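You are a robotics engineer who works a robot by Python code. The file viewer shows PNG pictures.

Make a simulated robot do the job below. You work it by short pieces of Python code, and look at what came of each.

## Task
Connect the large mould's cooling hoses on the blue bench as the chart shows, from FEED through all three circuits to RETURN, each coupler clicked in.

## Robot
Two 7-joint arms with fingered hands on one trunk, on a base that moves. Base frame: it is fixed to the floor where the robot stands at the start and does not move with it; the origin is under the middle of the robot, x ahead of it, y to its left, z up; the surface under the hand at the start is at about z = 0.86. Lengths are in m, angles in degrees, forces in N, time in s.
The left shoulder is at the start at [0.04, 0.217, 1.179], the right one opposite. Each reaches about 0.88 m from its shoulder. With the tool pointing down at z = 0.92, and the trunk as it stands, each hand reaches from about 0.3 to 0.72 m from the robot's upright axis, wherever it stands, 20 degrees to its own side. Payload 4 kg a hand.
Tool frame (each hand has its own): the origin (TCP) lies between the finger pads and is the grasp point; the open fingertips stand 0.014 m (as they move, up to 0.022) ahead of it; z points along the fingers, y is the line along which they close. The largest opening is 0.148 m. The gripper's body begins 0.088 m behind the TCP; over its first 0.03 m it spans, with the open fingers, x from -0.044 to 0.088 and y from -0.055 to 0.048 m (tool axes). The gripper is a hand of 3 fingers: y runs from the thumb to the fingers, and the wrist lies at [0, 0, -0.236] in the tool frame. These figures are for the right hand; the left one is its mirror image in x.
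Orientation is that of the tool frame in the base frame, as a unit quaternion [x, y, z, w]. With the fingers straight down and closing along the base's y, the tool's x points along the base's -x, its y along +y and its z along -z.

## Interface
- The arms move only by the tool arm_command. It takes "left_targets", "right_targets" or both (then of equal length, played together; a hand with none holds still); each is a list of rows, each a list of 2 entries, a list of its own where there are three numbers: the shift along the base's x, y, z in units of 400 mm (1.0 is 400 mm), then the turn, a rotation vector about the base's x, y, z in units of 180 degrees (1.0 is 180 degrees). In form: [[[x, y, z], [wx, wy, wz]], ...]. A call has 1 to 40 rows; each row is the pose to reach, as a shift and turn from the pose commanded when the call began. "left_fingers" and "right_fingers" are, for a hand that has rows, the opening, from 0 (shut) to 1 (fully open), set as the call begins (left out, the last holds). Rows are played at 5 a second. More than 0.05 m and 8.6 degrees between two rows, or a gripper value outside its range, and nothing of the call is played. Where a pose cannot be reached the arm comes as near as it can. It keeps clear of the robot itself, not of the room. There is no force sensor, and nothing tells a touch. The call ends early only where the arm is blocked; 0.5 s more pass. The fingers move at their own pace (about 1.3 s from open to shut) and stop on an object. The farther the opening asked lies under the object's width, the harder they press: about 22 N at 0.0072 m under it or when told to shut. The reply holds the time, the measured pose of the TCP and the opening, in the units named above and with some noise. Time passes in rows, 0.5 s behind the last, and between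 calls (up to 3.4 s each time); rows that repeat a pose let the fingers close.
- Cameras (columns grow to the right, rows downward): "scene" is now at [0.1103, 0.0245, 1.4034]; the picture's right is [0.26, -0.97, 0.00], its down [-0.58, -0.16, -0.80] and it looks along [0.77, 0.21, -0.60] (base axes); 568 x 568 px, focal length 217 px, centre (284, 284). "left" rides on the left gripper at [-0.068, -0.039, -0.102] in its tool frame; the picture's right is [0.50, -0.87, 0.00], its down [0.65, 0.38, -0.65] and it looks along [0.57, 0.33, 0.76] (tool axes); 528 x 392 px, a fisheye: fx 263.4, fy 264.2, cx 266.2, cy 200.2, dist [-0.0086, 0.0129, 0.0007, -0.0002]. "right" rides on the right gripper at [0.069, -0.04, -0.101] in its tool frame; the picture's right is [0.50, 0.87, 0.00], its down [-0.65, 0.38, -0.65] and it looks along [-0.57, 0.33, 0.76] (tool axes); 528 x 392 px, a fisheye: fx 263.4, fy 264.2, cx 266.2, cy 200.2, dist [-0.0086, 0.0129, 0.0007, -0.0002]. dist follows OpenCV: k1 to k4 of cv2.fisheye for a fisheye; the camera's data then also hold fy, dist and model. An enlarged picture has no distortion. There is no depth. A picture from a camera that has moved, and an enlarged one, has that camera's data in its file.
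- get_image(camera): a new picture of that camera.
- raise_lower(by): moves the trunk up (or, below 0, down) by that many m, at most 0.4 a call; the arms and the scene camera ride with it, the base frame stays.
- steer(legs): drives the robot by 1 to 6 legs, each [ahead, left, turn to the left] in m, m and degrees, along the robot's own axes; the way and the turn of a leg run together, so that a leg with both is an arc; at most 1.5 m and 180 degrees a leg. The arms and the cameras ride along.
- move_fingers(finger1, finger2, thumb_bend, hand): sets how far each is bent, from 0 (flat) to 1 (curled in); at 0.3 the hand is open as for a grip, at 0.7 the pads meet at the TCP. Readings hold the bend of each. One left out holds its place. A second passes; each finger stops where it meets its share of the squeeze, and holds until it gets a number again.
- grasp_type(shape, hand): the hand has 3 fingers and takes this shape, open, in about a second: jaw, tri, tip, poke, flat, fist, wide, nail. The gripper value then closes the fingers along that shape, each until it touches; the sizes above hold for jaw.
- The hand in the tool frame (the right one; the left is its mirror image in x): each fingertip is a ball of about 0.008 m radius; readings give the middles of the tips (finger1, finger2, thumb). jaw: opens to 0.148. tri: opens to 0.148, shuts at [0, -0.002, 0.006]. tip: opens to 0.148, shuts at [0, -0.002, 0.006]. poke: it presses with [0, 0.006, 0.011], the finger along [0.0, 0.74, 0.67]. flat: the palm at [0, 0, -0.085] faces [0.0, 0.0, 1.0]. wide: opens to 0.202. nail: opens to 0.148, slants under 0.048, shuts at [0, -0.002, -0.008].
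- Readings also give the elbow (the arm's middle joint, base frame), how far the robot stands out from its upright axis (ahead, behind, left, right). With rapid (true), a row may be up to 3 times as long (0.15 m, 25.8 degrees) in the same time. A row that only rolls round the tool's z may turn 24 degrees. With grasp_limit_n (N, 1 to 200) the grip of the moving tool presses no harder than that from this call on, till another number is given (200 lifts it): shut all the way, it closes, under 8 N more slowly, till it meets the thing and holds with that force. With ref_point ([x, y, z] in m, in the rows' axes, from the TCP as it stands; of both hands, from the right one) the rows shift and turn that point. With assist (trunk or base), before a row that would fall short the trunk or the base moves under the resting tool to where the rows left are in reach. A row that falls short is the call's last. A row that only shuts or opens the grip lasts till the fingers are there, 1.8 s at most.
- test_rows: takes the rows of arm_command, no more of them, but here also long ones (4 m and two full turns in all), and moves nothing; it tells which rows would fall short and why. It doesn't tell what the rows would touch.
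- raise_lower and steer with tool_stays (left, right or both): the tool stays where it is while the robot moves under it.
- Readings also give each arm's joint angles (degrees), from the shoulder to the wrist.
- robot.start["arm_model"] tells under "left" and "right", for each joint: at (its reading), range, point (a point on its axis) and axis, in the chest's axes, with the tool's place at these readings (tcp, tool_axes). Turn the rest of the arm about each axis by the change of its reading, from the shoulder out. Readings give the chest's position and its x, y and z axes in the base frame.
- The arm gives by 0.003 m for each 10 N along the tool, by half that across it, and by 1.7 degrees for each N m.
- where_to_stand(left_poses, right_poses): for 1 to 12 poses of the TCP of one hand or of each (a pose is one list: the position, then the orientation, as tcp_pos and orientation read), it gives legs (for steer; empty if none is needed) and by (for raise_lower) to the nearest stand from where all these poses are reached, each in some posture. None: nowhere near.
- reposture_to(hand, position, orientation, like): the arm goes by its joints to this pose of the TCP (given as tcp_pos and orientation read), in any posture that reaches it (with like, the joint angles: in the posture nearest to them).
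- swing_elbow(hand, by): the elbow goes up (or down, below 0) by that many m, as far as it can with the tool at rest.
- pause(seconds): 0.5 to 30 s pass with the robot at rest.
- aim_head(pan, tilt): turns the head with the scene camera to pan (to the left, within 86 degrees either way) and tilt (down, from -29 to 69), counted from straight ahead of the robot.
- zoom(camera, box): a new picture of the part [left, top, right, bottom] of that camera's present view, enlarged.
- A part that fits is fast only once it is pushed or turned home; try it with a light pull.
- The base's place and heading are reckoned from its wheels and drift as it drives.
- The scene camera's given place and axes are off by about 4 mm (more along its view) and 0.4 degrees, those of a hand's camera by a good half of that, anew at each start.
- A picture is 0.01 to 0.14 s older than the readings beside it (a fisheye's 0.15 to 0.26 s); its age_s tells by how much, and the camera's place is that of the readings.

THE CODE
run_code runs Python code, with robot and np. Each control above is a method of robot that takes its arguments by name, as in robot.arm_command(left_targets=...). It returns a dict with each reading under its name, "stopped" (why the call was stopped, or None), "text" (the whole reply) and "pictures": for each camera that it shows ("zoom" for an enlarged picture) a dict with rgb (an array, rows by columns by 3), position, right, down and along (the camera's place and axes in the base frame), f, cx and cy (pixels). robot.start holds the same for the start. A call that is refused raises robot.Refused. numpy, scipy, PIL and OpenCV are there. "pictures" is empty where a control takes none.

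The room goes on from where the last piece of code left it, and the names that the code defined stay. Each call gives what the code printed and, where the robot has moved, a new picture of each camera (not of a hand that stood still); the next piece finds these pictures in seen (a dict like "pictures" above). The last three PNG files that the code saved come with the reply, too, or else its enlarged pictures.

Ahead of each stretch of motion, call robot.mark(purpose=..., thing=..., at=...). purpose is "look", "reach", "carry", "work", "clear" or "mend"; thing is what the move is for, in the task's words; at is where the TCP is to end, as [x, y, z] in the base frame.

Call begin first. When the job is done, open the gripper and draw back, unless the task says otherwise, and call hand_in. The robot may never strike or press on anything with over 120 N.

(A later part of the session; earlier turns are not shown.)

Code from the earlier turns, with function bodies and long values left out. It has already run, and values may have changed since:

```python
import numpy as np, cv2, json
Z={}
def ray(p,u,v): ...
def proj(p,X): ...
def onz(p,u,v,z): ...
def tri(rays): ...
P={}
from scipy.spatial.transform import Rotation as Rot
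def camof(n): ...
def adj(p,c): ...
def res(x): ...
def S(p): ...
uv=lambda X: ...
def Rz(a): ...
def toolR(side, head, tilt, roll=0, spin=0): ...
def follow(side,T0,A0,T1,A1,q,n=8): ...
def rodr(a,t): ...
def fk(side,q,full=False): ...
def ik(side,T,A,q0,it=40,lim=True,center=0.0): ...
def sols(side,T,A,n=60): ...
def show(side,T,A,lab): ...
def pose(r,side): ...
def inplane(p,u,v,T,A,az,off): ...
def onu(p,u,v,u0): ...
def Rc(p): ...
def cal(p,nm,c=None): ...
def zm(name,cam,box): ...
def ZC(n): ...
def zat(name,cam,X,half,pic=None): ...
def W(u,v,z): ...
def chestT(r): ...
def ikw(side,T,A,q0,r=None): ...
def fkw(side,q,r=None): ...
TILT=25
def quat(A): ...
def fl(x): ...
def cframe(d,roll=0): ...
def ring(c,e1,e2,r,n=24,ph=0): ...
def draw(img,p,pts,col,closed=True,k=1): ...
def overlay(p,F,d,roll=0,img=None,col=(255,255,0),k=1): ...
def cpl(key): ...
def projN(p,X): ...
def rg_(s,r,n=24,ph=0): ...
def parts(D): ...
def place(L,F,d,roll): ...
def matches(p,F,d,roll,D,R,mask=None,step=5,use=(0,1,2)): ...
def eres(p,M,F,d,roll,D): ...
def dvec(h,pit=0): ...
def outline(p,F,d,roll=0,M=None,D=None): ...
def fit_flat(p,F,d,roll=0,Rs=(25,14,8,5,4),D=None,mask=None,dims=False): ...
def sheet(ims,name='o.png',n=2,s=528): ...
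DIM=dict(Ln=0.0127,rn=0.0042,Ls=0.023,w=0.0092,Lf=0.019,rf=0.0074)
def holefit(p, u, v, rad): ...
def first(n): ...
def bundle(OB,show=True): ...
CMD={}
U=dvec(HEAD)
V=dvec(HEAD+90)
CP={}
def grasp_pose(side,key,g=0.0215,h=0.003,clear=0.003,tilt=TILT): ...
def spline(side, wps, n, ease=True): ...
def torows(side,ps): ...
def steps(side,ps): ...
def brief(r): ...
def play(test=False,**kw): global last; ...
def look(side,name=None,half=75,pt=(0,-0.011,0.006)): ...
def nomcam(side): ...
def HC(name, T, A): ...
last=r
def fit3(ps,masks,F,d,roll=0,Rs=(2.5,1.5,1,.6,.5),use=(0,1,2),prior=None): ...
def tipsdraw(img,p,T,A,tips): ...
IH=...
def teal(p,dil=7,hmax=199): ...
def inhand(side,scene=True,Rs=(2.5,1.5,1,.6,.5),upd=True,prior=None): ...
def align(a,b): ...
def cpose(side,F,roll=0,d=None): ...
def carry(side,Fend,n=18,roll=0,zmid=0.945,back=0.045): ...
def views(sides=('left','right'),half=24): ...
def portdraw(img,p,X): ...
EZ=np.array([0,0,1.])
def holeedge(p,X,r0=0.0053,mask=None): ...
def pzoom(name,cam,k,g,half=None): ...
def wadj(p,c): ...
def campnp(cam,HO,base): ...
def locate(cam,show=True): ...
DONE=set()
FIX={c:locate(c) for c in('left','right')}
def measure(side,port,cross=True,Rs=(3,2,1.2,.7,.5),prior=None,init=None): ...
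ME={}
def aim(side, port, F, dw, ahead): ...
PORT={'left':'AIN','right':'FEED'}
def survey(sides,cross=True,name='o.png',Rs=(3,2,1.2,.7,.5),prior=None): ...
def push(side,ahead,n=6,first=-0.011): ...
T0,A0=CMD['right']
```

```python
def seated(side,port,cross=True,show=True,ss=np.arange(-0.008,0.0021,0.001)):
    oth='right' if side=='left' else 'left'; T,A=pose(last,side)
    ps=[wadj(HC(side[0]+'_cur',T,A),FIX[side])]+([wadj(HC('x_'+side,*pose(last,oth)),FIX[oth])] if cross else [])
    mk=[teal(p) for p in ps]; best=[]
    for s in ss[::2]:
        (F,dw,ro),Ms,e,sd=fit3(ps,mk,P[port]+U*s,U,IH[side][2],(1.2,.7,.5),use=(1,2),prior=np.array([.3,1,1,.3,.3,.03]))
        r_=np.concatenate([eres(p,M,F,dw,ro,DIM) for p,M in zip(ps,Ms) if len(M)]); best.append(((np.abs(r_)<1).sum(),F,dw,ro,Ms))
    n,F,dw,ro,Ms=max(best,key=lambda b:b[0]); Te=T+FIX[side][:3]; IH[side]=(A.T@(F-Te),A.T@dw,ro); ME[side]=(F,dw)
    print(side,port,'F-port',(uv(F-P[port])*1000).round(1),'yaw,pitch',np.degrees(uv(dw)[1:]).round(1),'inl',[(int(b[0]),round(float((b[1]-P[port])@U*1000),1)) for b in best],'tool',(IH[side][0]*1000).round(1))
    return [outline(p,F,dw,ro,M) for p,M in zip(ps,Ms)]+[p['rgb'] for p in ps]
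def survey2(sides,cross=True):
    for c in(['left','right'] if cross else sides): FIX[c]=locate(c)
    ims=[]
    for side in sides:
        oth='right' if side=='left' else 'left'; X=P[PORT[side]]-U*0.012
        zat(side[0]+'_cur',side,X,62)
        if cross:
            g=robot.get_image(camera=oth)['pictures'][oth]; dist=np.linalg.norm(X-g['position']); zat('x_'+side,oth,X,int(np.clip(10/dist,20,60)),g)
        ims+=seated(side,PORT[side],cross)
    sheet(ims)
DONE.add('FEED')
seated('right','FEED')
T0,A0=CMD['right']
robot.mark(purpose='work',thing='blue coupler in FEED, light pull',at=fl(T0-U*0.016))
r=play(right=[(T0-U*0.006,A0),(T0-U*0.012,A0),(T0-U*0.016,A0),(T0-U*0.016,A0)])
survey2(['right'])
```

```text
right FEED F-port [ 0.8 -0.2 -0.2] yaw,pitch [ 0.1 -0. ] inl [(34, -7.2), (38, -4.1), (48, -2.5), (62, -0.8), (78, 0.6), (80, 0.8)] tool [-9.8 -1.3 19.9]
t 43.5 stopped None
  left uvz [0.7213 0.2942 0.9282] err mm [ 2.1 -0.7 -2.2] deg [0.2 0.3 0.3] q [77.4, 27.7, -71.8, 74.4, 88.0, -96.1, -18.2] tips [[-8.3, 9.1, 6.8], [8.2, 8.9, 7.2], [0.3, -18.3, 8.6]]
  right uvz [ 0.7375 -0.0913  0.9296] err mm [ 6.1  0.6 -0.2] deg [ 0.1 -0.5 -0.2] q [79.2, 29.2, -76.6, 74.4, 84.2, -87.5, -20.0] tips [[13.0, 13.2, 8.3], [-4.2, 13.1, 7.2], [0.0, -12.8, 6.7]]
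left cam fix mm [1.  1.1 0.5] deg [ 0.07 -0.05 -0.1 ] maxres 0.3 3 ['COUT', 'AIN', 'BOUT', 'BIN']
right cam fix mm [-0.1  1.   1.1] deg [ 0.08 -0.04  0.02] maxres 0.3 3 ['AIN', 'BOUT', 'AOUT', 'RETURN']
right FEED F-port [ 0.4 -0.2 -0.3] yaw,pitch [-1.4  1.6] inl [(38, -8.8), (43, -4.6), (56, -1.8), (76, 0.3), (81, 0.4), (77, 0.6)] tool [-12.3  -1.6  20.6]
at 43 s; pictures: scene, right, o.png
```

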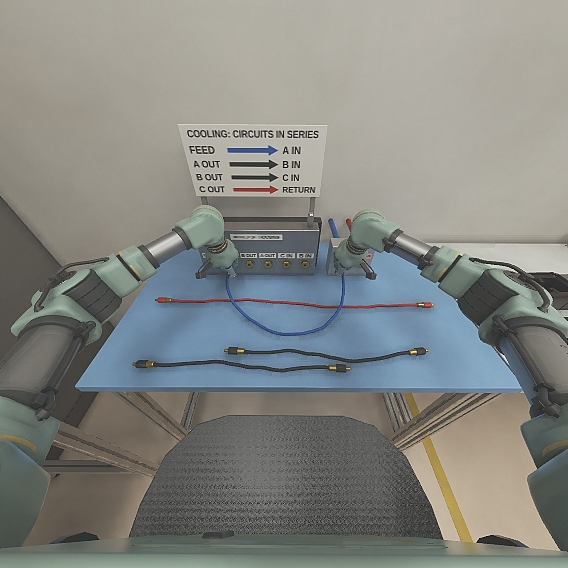

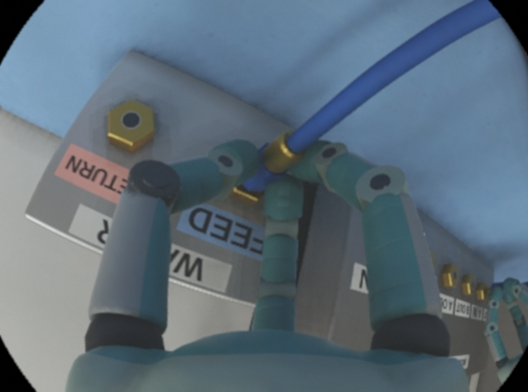

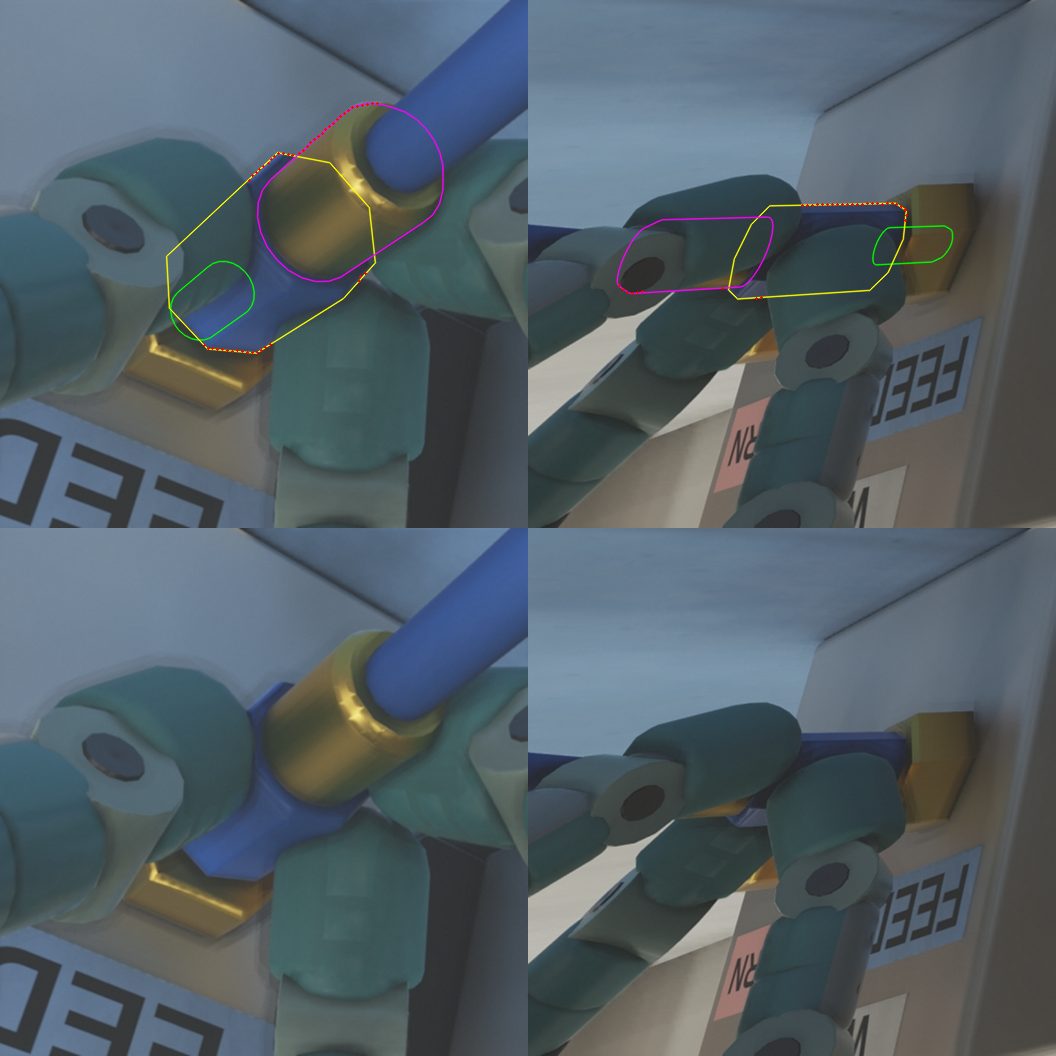

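```python
robot.mark(purpose='clear',thing='blue coupler in FEED',at=fl(CMD['right'][0]))
r=robot.move_fingers(thumb_bend=0.49,hand='right'); last=r; brief(r); print(r['right_bend'])
survey(['left'])
```

```text
t 44.6 stopped None
  left uvz [0.7187 0.2954 0.9288] err mm [-0.6  0.4 -1.6] deg [0.1 0.3 0.2] q [77.3, 27.5, -71.8, 73.9, 87.9, -95.9, -18.6] tips [[-8.3, 9.1, 6.8], [8.2, 8.9, 7.2], [0.3, -18.3, 8.6]]
  right uvz [ 0.731  -0.0848  0.9319] err mm [-0.4  7.   2.1] deg [ 0.5 -0.1  0.4] q [79.2, 29.0, -76.6, 74.8, 84.9, -87.6, -19.9] tips [[8.2, 3.2, 6.0], [-11.3, 3.4, 6.5], [0.0, -45.6, 5.1]]
[0.69, 0.68, 0.48]
left cam fix mm [1.7 1.3 0.6] deg [ 0.11 -0.06 -0.1 ] maxres 0.3 3 ['COUT', 'AIN', 'BOUT', 'BIN', 'RETURN']
right cam fix mm [0.2 2.1 0.8] deg [-0.01 -0.03 -0.14] maxres 0.8 4 ['AIN', 'BOUT', 'AOUT', 'RETURN']
left tip-port mm [-2.1  0.2 -0.9] F-port [-14.8   0.2  -0.8] yaw,pitch [-0.1 -0.5] roll 8 e 0.05 sd [0.04 0.1  0.03 0.17 0.13 1.11] tool [16.  -3.9 19.6] [ 0.907 -0.021  0.421]
at 45 s; pictures: scene, right, o.png
```

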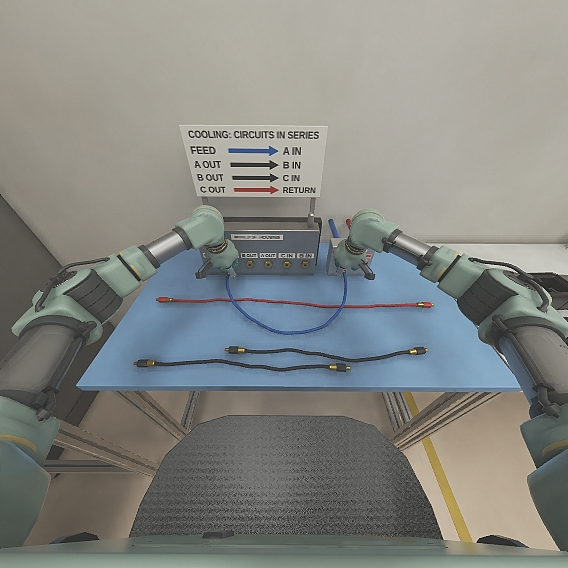

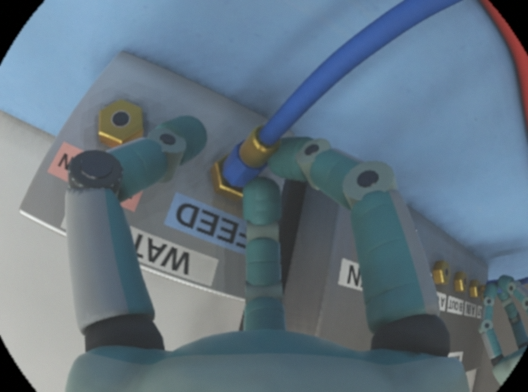

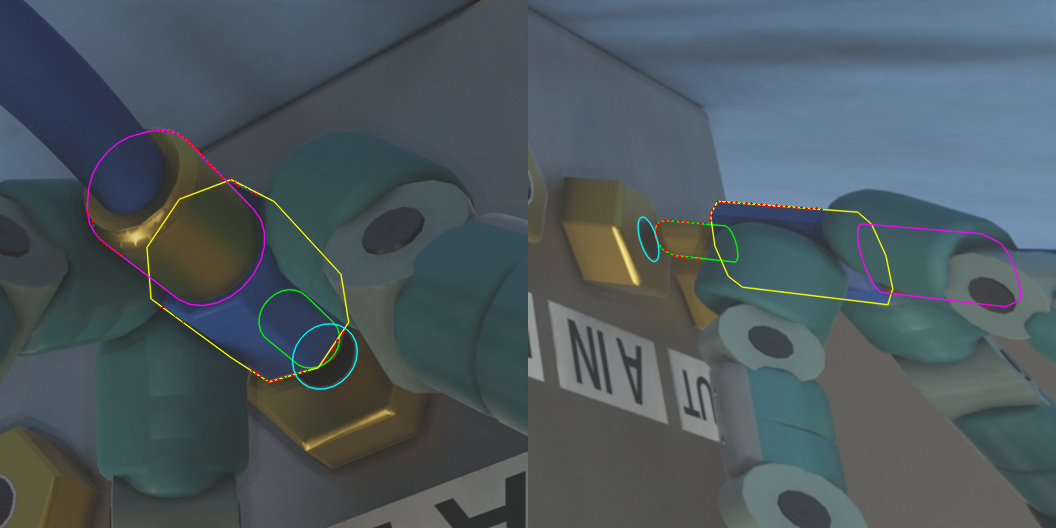

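```python
def retreat(side,more=(),n=6):
    T0,A0=CMD[side]; sg=1 if side=='right' else -1
    return spline(side,[(T0+V*sg*0.010+EZ*0.003-U*0.002,A0,.25),(T0+V*sg*0.012+EZ*0.03-U*0.02,A0,.62),(T0+V*sg*0.008+EZ*0.05-U*0.05,A0,1.)],n)
pa=retreat('right'); robot.mark(purpose='clear',thing='blue coupler in FEED',at=fl(pa[-1][0]))
r=play(right=pa)
survey(['left'])
```

```text
t 46.4 stopped None
  left uvz [0.7199 0.2935 0.9296] err mm [ 0.6 -1.5 -0.8] deg [0.3 0.3 0.2] q [77.3, 27.5, -71.8, 73.8, 87.9, -95.9, -18.6] tips [[-8.3, 9.1, 6.8], [8.2, 8.9, 7.2], [0.3, -18.3, 8.6]]
  right uvz [ 0.6809 -0.0843  0.979 ] err mm [-0.5 -0.5 -0.8] deg [ 0.1 -0.1 -0.2] q [83.9, 34.7, -78.0, 90.6, 91.6, -97.5, -6.6] tips [[7.4, -1.2, 4.0], [-8.5, 4.6, 5.6], [0.3, -46.0, 6.1]]
left cam fix mm [0.6 1.4 0.3] deg [ 0.06 -0.03 -0.02] maxres 0.2 3 ['COUT', 'AIN', 'BOUT', 'BIN', 'RETURN']
right cam fix mm [0.4 1.1 1. ] deg [ 0.06 -0.07  0.  ] maxres 0.3 3 ['COUT', 'AIN', 'BOUT', 'RETURN']
left tip-port mm [-2.1 -1.6 -0.5] F-port [-14.8  -1.5  -0.3] yaw,pitch [-0.2 -1.1] roll 8 e 0.07 sd [0.05 0.09 0.03 0.17 0.15 1.02] tool [15.9 -4.1 19.6] [ 0.902 -0.02   0.431]
at 46 s; pictures: scene, right, o.png
```

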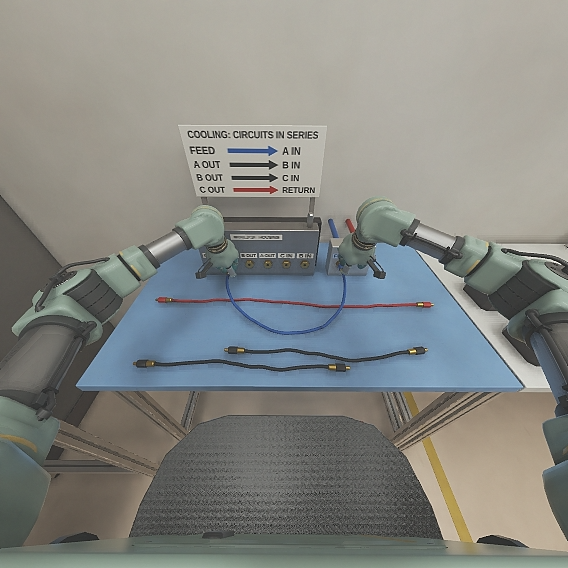

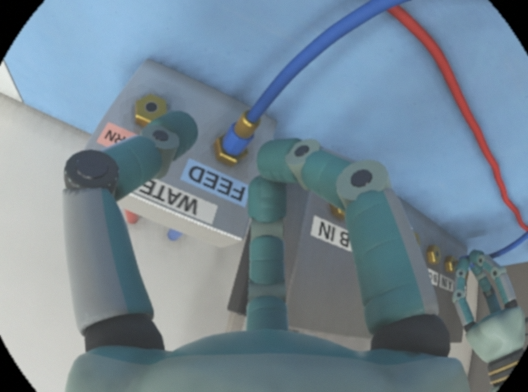

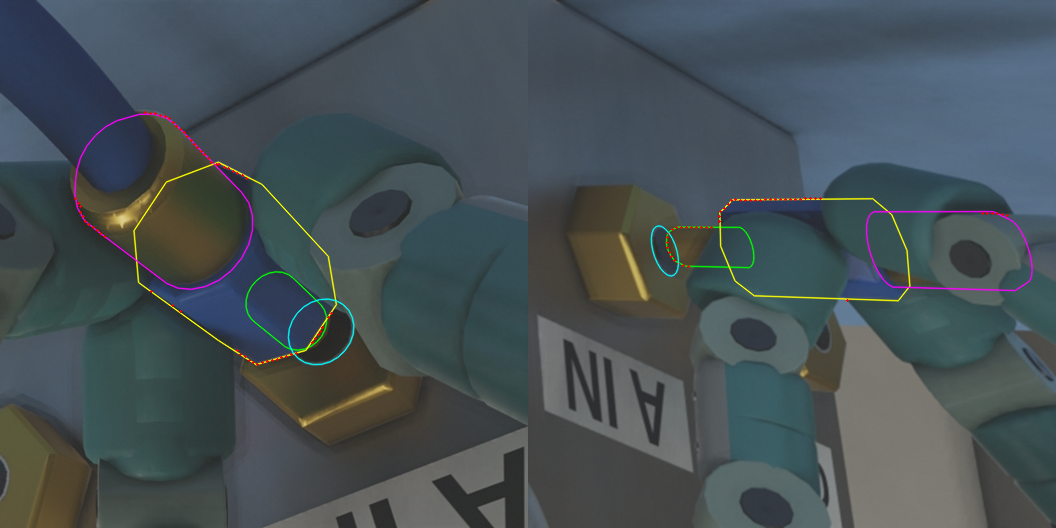

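```python
pa=push('left',0.012,n=9,first=-0.0135); pa=[pa[0]]+pa+[pa[-1]]
robot.mark(purpose='work',thing='blue coupler into A IN',at=fl(pa[-1][0]))
r=play(left=pa); DONE.add('AIN')
survey2(['left'])
```

```text
t 48.9 stopped None
  left uvz [0.7389 0.2957 0.9305] err mm [-6.9 -0.6  0.2] deg [0.2 0.9 0. ] q [77.7, 24.4, -70.8, 65.8, 86.6, -93.3, -24.5] tips [[-13.2, 9.6, 9.6], [4.4, 9.9, 5.5], [-0.1, -16.9, 8.0]]
  right uvz [ 0.6802 -0.0843  0.9806] err mm [-1.2 -0.4  0.8] deg [ 0.1 -0.1 -0.2] q [83.8, 34.3, -77.9, 89.8, 91.6, -97.3, -7.1] tips [[7.4, -1.2, 4.0], [-8.5, 4.6, 5.6], [0.3, -46.0, 6.1]]
left cam fix mm [0.5 1.1 0.4] deg [ 0.11 -0.03 -0.13] maxres 0.3 4 ['COUT', 'BOUT', 'CIN', 'BIN', 'RETURN']
right cam fix mm [-0.1  0.9  0.7] deg [ 0.12 -0.04  0.1 ] maxres 0.1 2 ['BOUT', 'RETURN']
left AIN F-port [-0.  0. -0.] yaw,pitch [-1.4  0.8] inl [(37, -6.7), (37, -6.5), (42, -2.1), (79, -0.0), (76, 0.1), (71, 1.7)] tool [11.7 -3.4 18.6]
at 49 s; pictures: scene, left, o.png
```

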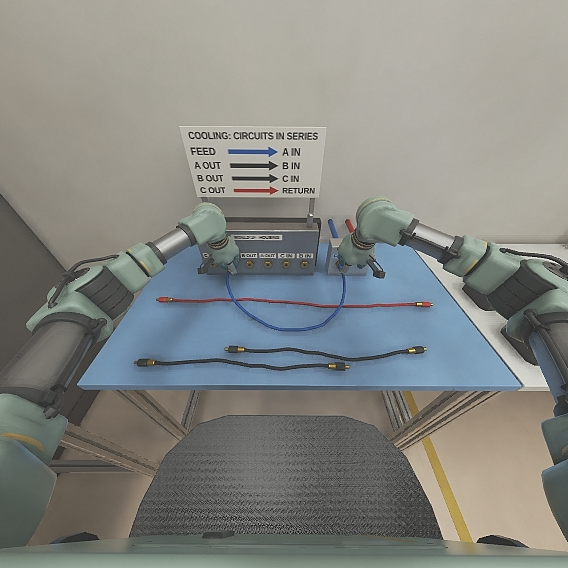

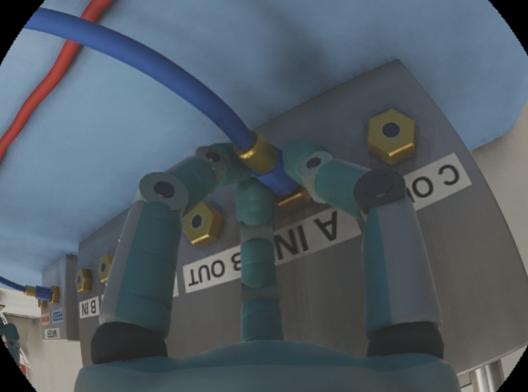

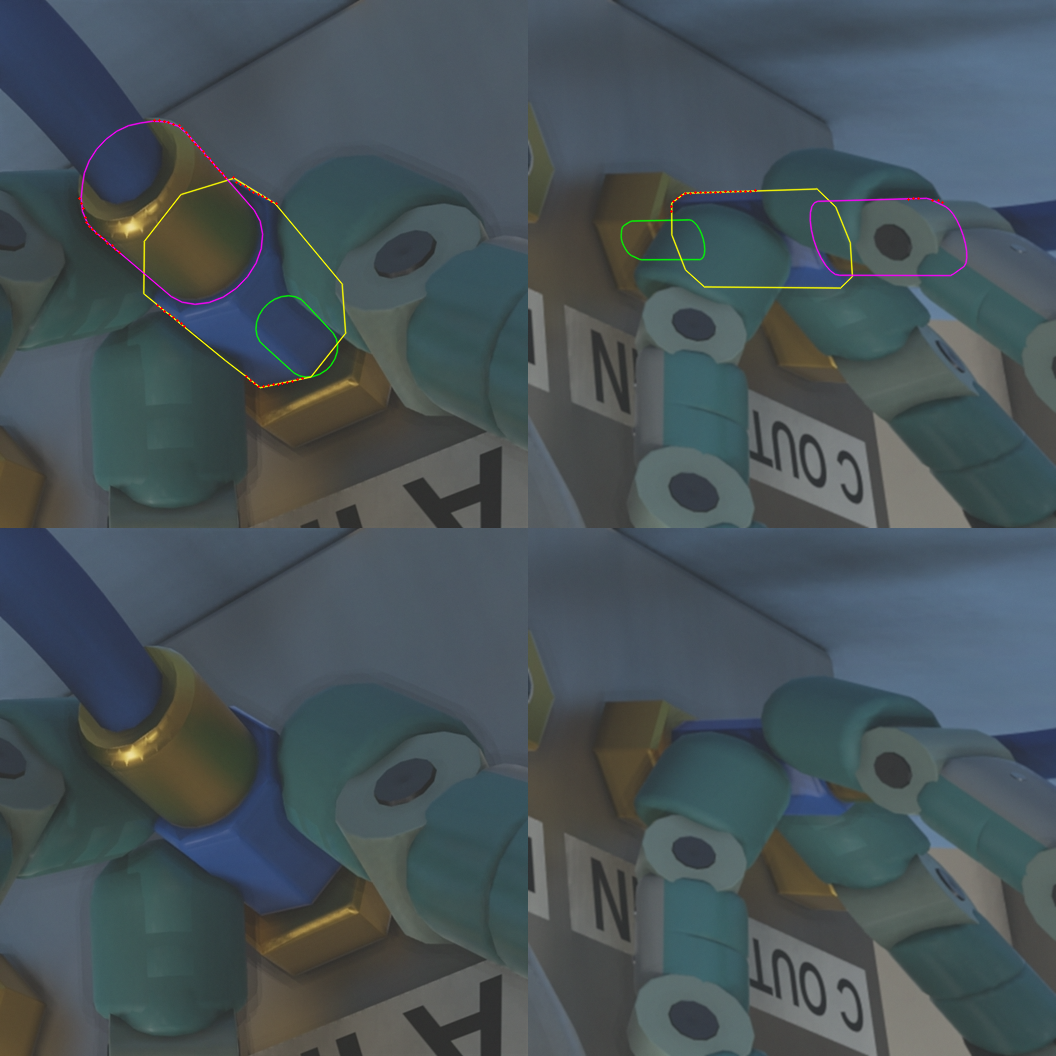

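```python
def pull(side,dist=0.013):
    T0,A0=CMD[side]; robot.mark(purpose='work',thing='coupler in %s, light pull'%PORT[side],at=fl(T0-U*dist))
    return play(**{side:[(T0-U*dist*.4,A0),(T0-U*dist*.8,A0),(T0-U*dist,A0),(T0-U*dist,A0)]})
r=pull('left'); survey2(['left'])
```

```text
t 50.0 stopped None
  left uvz [0.736  0.2959 0.9307] err mm [ 3.2 -0.5  0.4] deg [ 0.3  0.1 -0.2] q [77.3, 26.2, -71.0, 70.4, 85.9, -93.8, -21.7] tips [[-11.5, 9.4, 8.1], [6.2, 10.1, 6.7], [-0.1, -16.9, 8.0]]
  right uvz [ 0.6817 -0.084   0.9791] err mm [ 0.3 -0.2 -0.7] deg [ 0.1  0.  -0. ] q [84.0, 34.7, -78.0, 90.7, 91.7, -97.6, -6.5] tips [[7.4, -1.2, 4.0], [-8.5, 4.6, 5.6], [0.3, -46.0, 6.1]]
left cam fix mm [ 1.6  0.4 -0.2] deg [ 0.09 -0.02  0.01] maxres 0.4 4 ['COUT', 'BOUT', 'CIN', 'BIN', 'RETURN']
right cam fix mm [1.6 0.9 0. ] deg [ 0.1  -0.05 -0.1 ] maxres 0.1 2 ['BOUT', 'AOUT', 'RETURN']
left AIN F-port [ 0.  -0.2 -0.2] yaw,pitch [-0.7  0.9] inl [(45, -7.5), (44, -5.7), (49, -3.2), (74, -0.1), (76, 0.0), (70, 1.4)] tool [13.1 -4.  19.4]
at 50 s; pictures: scene, o.png
```

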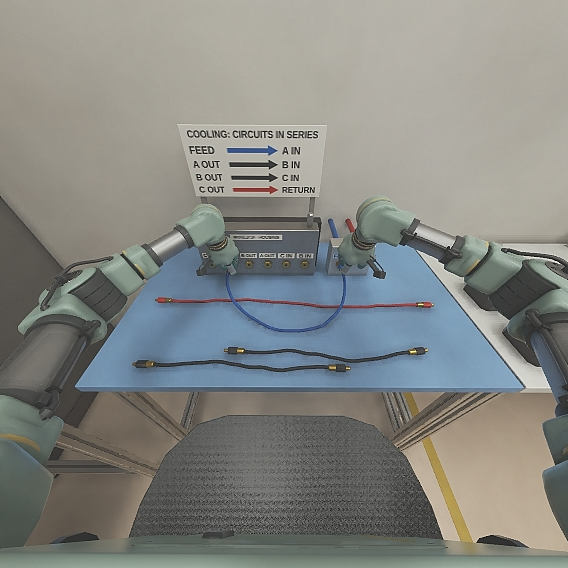

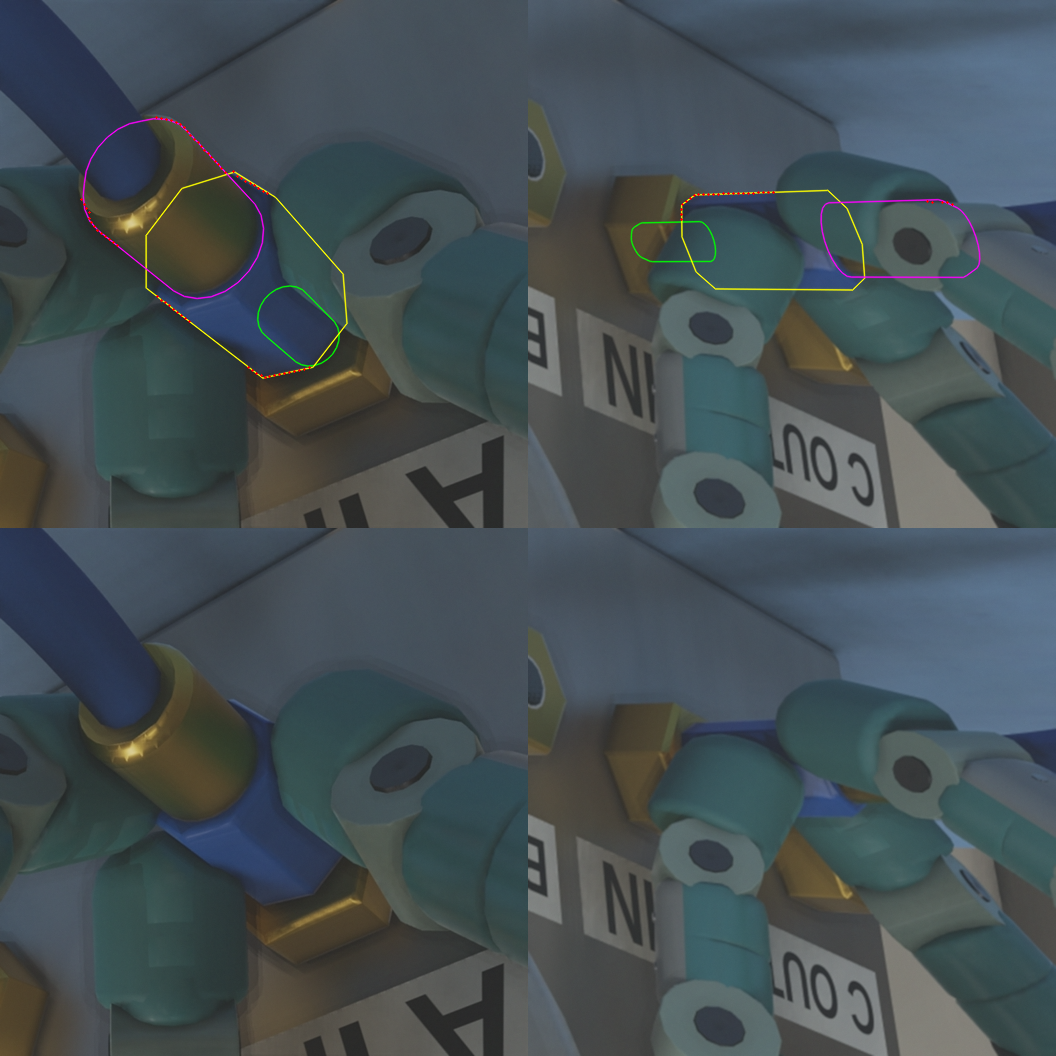

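```python
robot.mark(purpose='clear',thing='blue coupler in A IN',at=fl(CMD['left'][0]))
r=robot.move_fingers(finger1=0.67,finger2=0.67,thumb_bend=0.49,hand='left'); last=r; brief(r)
def findflat(key,half=20,init=None):
    F,d=CP[key] if init is None else init
    zat('s_'+key,'scene',F-d*.015,half); p=ZC('s_'+key); ppm=p['f']/((F-p['position'])@p['along'])/1000; best=[]
    for du in(-.004,0,.004):
      for dv in(-.004,0,.004):
        (F2,d2,ro,D),M,e=fit_flat(p,F+U*du+V*dv,d,Rs=[ppm*a for a in(2.5,1.5,.8,.6)])
        best.append(((np.abs(eres(p,M,F2,d2,ro,DIM))<1).sum(),F2,d2,ro))
    n,F2,d2,ro=max(best,key=lambda b:b[0]); print(key,uv(F2),'moved',(uv(F2-CP[key][0])*1000).round(1),'head',round(np.degrees(np.arctan2(d2@V,d2@U)),1),'roll',round(ro),n)
    CP[key]=(F2,d2); return outline(p,F2,d2,ro)
sheet([findflat(k) for k in('blk1L','blk1R','blk2L','blk2R')])
```

```text
t 51.2 stopped None
  left uvz [0.7313 0.293  0.9288] err mm [-1.5 -3.4 -1.5] deg [ 0.1  0.3 -0.2] q [77.2, 26.3, -71.1, 70.8, 86.1, -93.9, -21.3] tips [[-17.4, 5.0, 6.0], [7.8, 10.9, 6.9], [-0.5, -51.1, 7.6]]
  right uvz [ 0.6814 -0.0853  0.9794] err mm [-0.  -1.4 -0.4] deg [ 0.1 -0.1 -0.2] q [84.0, 34.6, -78.0, 90.5, 91.7, -97.5, -6.6] tips [[7.4, -1.2, 4.0], [-8.5, 4.6, 5.6], [0.3, -46.0, 6.1]]
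blk1L [0.45   0.2561 0.8682] moved [0.3 0.4 0. ] head 87.9 roll -2 122
blk1R [ 0.4523 -0.2645  0.8682] moved [2.2 3.2 0. ] head -81.9 roll -6 112
blk2L [0.4108 0.4793 0.8682] moved [-0.1 -0.4  0. ] head 89.7 roll 4 130
blk2R [ 0.4129 -0.0477  0.8682] moved [ 1.6 -3.2  0. ] head -92.9 roll -19 67
at 51 s; pictures: scene, left, o.png
```

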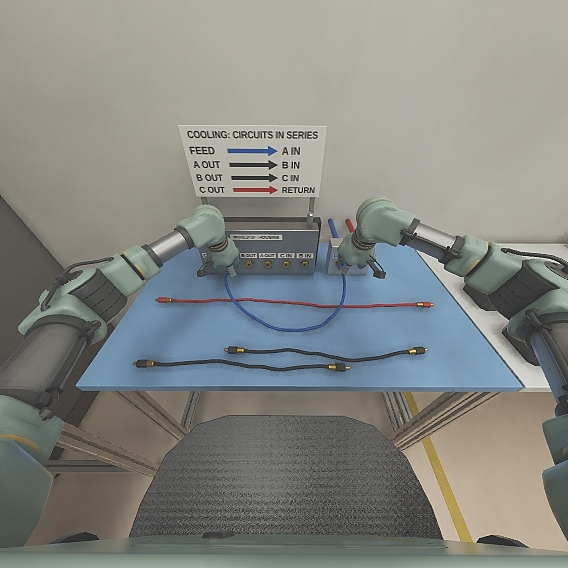

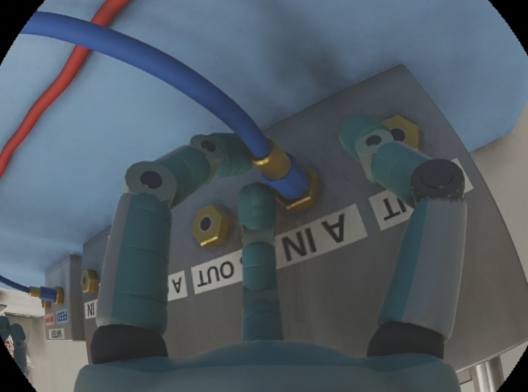

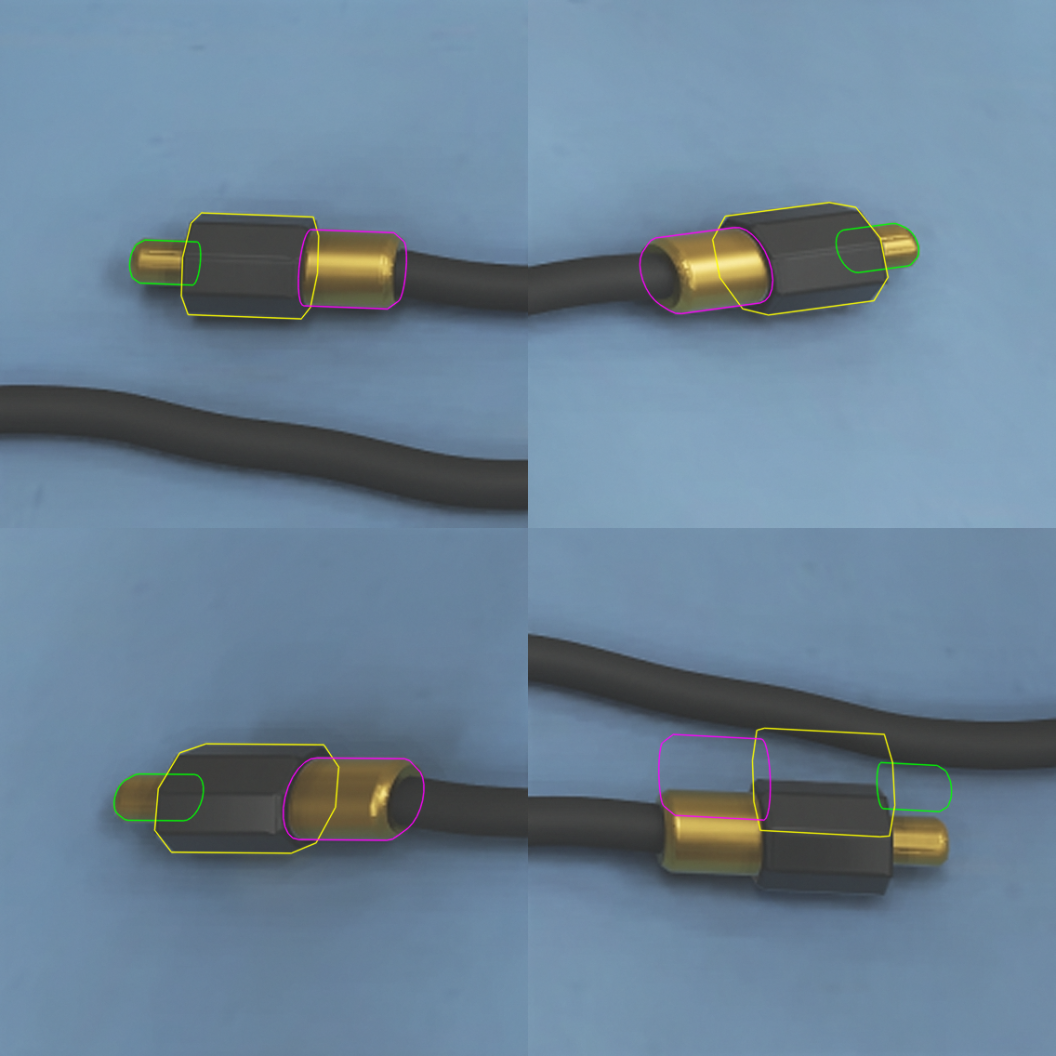

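```python
p=ZC('s_blk1L'); k=568/528
print([uv(onz(p,x*k,y*k,0.8635)) for x,y in[(230,432),(297,452),(340,462)]])
def grasp_pose(side,key,g=0.0215,h=0.0035,clear=0.003,tilt=TILT):
    F,d=CP[key]; A=toolR(side,np.degrees(np.arctan2(d[1],d[0])),tilt); G=F-d*g+[0,0,h]
    return G-A@np.array([0,-0.0105-clear,0.006]),A
def transit(side,key,n=24,release=False,hov=0.03,zmid=0.985):
    T0,A0=CMD[side]; T1,A1=grasp_pose(side,key); T1=T1+EZ*hov; sg=1 if side=='right' else -1
    rv=Rot.from_matrix(A1@A0.T).as_rotvec(); Aat=lambda s:Rot.from_rotvec(rv*s).as_matrix()@A0; w=[]
    if release:
        w=[(T0+V*sg*0.008+EZ*0.003-U*0.002,A0,.10),(T0+V*sg*0.009+EZ*0.03-U*0.022,A0,.22)]; Ts=w[-1][0]
    else: Ts=T0
    Tm=Ts+(T1-Ts)*0.5; Tm[2]=zmid; Tb=Ts+(T1-Ts)*0.93; Tb[2]=T1[2]+0.03
    w+=[(Tm,Aat(.48),.55 if release else .45),(Tb,Aat(.93),.84),(T1,A1,1.)]
    return spline(side,w,n)
pa={'left':transit('left','blk1L',24,True),'right':transit('right','blk1R',24)}
t=play(test=True,**pa)
```

```text
[array([0.4162, 0.2436, 0.8635]), array([0.4121, 0.2298, 0.8635]), array([0.4101, 0.2211, 0.8635])]
{'left': (np.float64(0.022918836934180085), np.float64(8.48874559886714)), 'right': (np.float64(0.017763572770326697), np.float64(5.518238780359822))}
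every row is in reach
left fingertips at the last pose, as now bent (base frame): [[0.426, 0.291, 0.894], [0.429, 0.315, 0.904], [0.368, 0.3, 0.9]]
right fingertips at the last pose, as now bent (base frame): [[0.492, -0.157, 0.901], [0.502, -0.169, 0.905], [0.452, -0.177, 0.902]]
at 51 s; pictures: scene
```

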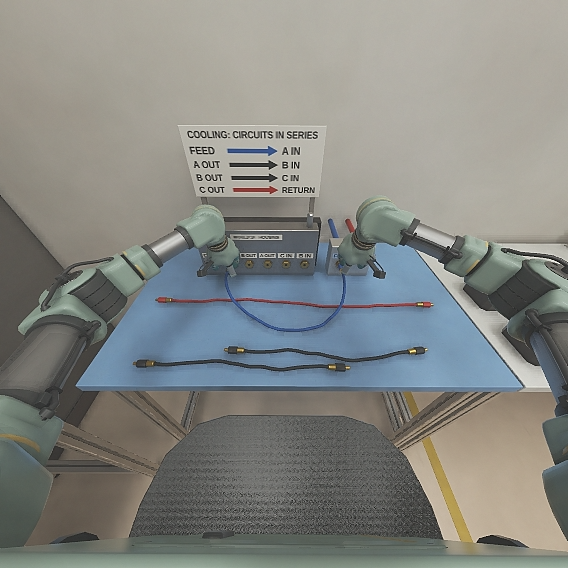

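```python
pa={'left':transit('left','blk1L',25,True),'right':transit('right','blk1R',25)}
robot.mark(purpose='reach',thing='first black hose couplers',at=fl(grasp_pose('left','blk1L')[0]))
r=play(**pa)
r=robot.move_fingers(finger1=0.67,finger2=0.67,thumb_bend=0.53,hand='right')
r=robot.move_fingers(thumb_bend=0.54,hand='left'); last=r; brief(r)
def hoverfit(side,key):
    T,A=pose(last,side); F,d=CP[key]; zat(side[0]+'_cur',side,F-d*.015,62); p=HC(side[0]+'_cur',T,A); ppm=p['f']/((F-p['position'])@p['along'])/1000; best=[]; mk=teal(p)
    for du in(-.002,0,.002):
      for dv in(-.002,0,.002):
        (F2,d2,ro,D),M,e=fit_flat(p,F+U*du+V*dv,d,Rs=[ppm*a for a in(2.5,1.5,.8,.6)],mask=mk)
        best.append(((np.abs(eres(p,M,F2,d2,ro,DIM))<1).sum(),F2,d2,ro))
    n,F2,d2,ro=max(best,key=lambda b:b[0]); print(side,key,'hand cam - scene',(uv(F2-F)*1000).round(1),'head',round(np.degrees(np.arctan2(d2@V,d2@U)),1),n,'tcp err',(uv(T-CMD[side][0])*1000).round(1))
    HV[key]=(F2,d2); return outline(p,F2,d2,ro)
HV={}
sheet([hoverfit('left','blk1L'),hoverfit('right','blk1R')])
```

```text
t 57.2 stopped None
  left uvz [0.4636 0.2315 0.9086] err mm [ 0.9 -0.1  1.5] deg [ 0.2 -0.1 -0.3] q [100.8, 14.6, -114.6, 107.1, 128.8, -111.4, 123.8] tips [[-11.7, -0.4, 3.1], [10.9, 7.4, 6.9], [-0.4, -46.8, 6.2]]
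  right uvz [ 0.4634 -0.2387  0.9069] err mm [ 1.2  0.1 -0.2] deg [-0.1  0.   0. ] q [98.3, 50.2, -112.5, 119.1, 113.6, -117.2, 100.6] tips [[7.4, -1.2, 4.0], [-8.5, 4.6, 5.6], [0.3, -46.0, 6.1]]
t 59.0 stopped None
  left uvz [0.4635 0.2316 0.9085] err mm [ 0.8 -0.1  1.4] deg [ 0.3 -0.2 -0.2] q [100.8, 14.6, -114.6, 107.1, 128.8, -111.4, 123.8] tips [[-11.7, -0.4, 3.1], [10.9, 7.4, 6.9], [0.1, -38.2, 5.8]]
  right uvz [ 0.4634 -0.2387  0.9069] err mm [ 1.2  0.1 -0.2] deg [-0.1  0.   0. ] q [98.3, 50.2, -112.5, 119.1, 113.6, -117.2, 100.6] tips [[11.7, 6.4, 6.1], [-11.2, 6.9, 5.1], [0.6, -40.5, 6.0]]
left blk1L hand cam - scene [ 0.8 -1.3  0. ] head 87.8 105 tcp err [ 0.8 -0.1  1.4]
right blk1R hand cam - scene [-1.   0.2  0. ] head -82.0 104 tcp err [ 1.2  0.1 -0.2]
at 59 s; pictures: scene, right, left, o.png
```

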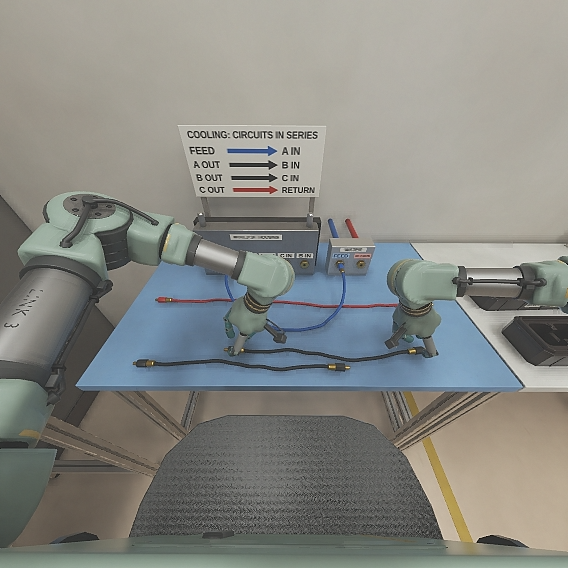

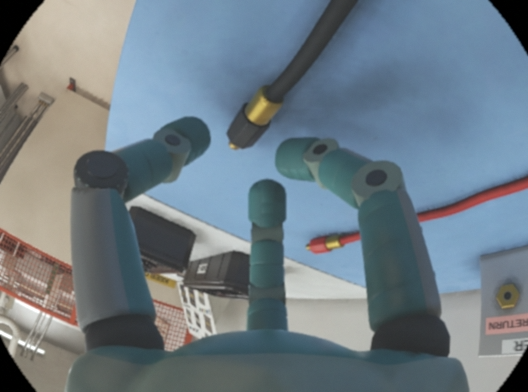

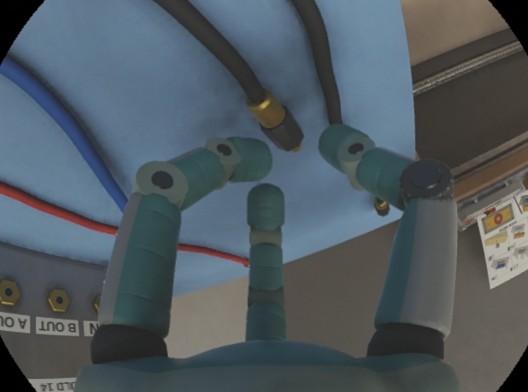

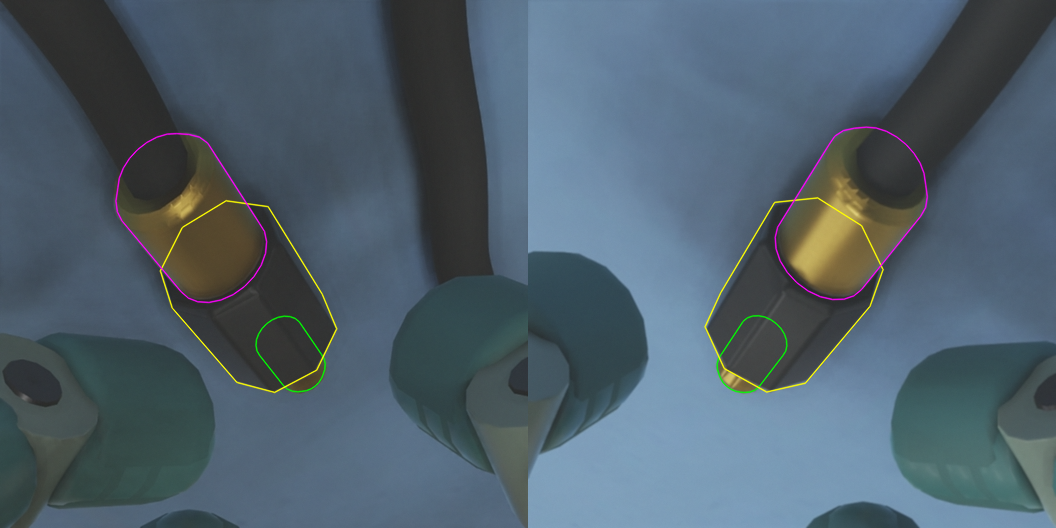

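```python
r=robot.move_fingers(finger1=0.67,finger2=0.67,hand='left'); last=r; print(r['left_fingertips'])
def descend(keys_,n=4):
    pa={}
    for side,key in keys_.items():
        F,d=CP[key]; F2,d2=HV[key]; CP[key]=(0.3*F+0.7*F2,d2)
        T,A=grasp_pose(side,key); err=pose(last,side)[0]-CMD[side][0]; err[2]=0; T=T-err*0.6
        pa[side]=spline(side,[(T+EZ*0.012,A,.5),(T,A,1.)],n)
    return pa
pa=descend({'left':'blk1L','right':'blk1R'})
r=play(**pa)
def bottom(keys_):
    ims=[]
    for side,key in keys_.items():
        ims.append(hoverfit(side,key)); T,A=pose(last,side); F,d=HV[key]; f=A.T@(F-T); dt=A.T@d; m=f-[0,f[1],0.006]
        print('   in tool',(f*1000).round(1),'g',round(m@dt*1000,1),'axis y at tips',round((f-dt*(m@dt))[1]*1000,1),'tcp z',T[2])
    sheet(ims)
bottom({'left':'blk1L','right':'blk1R'})
```

```text
[[-0.0124, 0.0067, 0.0061], [0.0109, 0.0074, 0.0069], [0.0001, -0.0382, 0.0058]]
t 61.3 stopped None
  left uvz [0.4622 0.231  0.8777] err mm [-0.5  0.3  0.6] deg [ 0.2 -0.1 -0. ] q [96.3, 14.4, -114.6, 105.9, 124.8, -111.4, 124.6] tips [[-10.7, 6.4, 5.1], [10.9, 7.4, 6.9], [0.1, -38.2, 5.8]]
  right uvz [ 0.4605 -0.2385  0.8797] err mm [-0.4  0.2  2.6] deg [-0.  -0.   0.2] q [94.1, 49.9, -112.6, 118.4, 108.7, -114.9, 100.5] tips [[11.1, 5.9, 4.4], [-11.2, 6.9, 5.1], [0.6, -40.5, 6.0]]
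left blk1L hand cam - scene [-0.8 -1.7  0. ] head 87.8 80 tcp err [-0.5  0.3  0.6]
   in tool [ 15.9 -13.2  18. ] g 19.5 axis y at tips -13.2 tcp z 0.8777
right blk1R hand cam - scene [-0.1 -1.8  0. ] head -82.0 93 tcp err [-0.4  0.2  2.6]
   in tool [-18.7 -12.9  21.5] g 23.5 axis y at tips -12.8 tcp z 0.8797
at 61 s; pictures: scene, right, left, o.png
```

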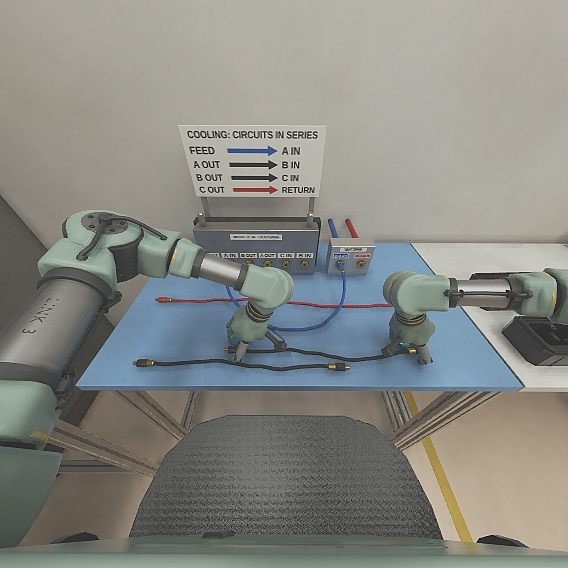

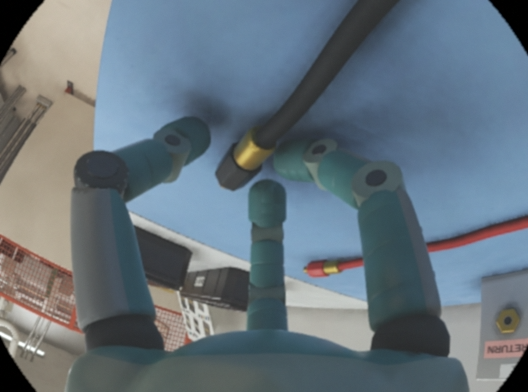

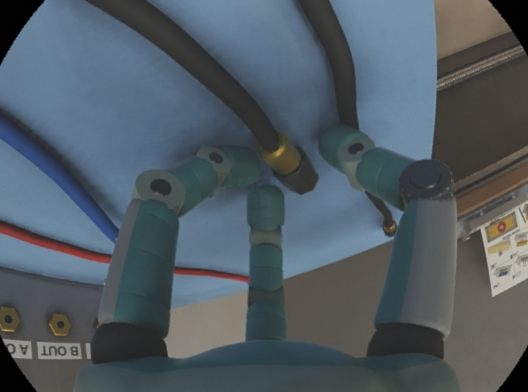

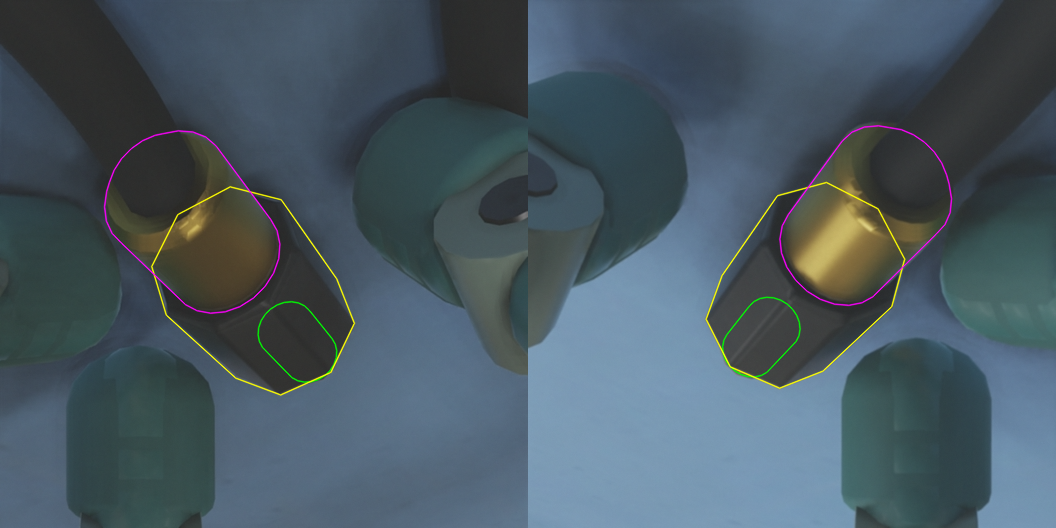

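```python
r=robot.move_fingers(finger1=0.69,finger2=0.69,thumb_bend=0.72,hand='left')
r=robot.move_fingers(finger1=0.69,finger2=0.69,thumb_bend=0.72,hand='right'); last=r; brief(r)
IH0={'left':(np.array([16,-4,19.5])/1000,np.array([0.907,-0.025,0.42]),8),'right':(np.array([-17,-1.8,21.5])/1000,np.array([-0.89,-0.025,0.455]),-12)}
IH=dict(IH0)
for side in('left','right'): look(side,pt=(0,-0.002,0.012))
sheet([Z['l_cur']['rgb'],Z['r_cur']['rgb']])
```

```text
t 64.2 stopped None
  left uvz [0.462  0.2313 0.8796] err mm [-0.6  0.6  2.5] deg [ 0.5  0.  -0.2] q [96.5, 14.4, -114.6, 105.7, 125.2, -111.7, 124.4] tips [[-10.4, 6.4, 7.5], [7.6, 8.7, 7.0], [0.7, -20.5, 9.7]]
  right uvz [ 0.4621 -0.2388  0.8784] err mm [ 1.2 -0.   1.3] deg [-0.3 -0.1  0.3] q [94.2, 49.9, -112.7, 118.2, 108.8, -115.0, 100.4] tips [[12.5, 8.3, 4.9], [-7.8, 8.6, 6.3], [0.4, -19.0, 8.7]]
at 64 s; pictures: scene, right, left, o.png
```

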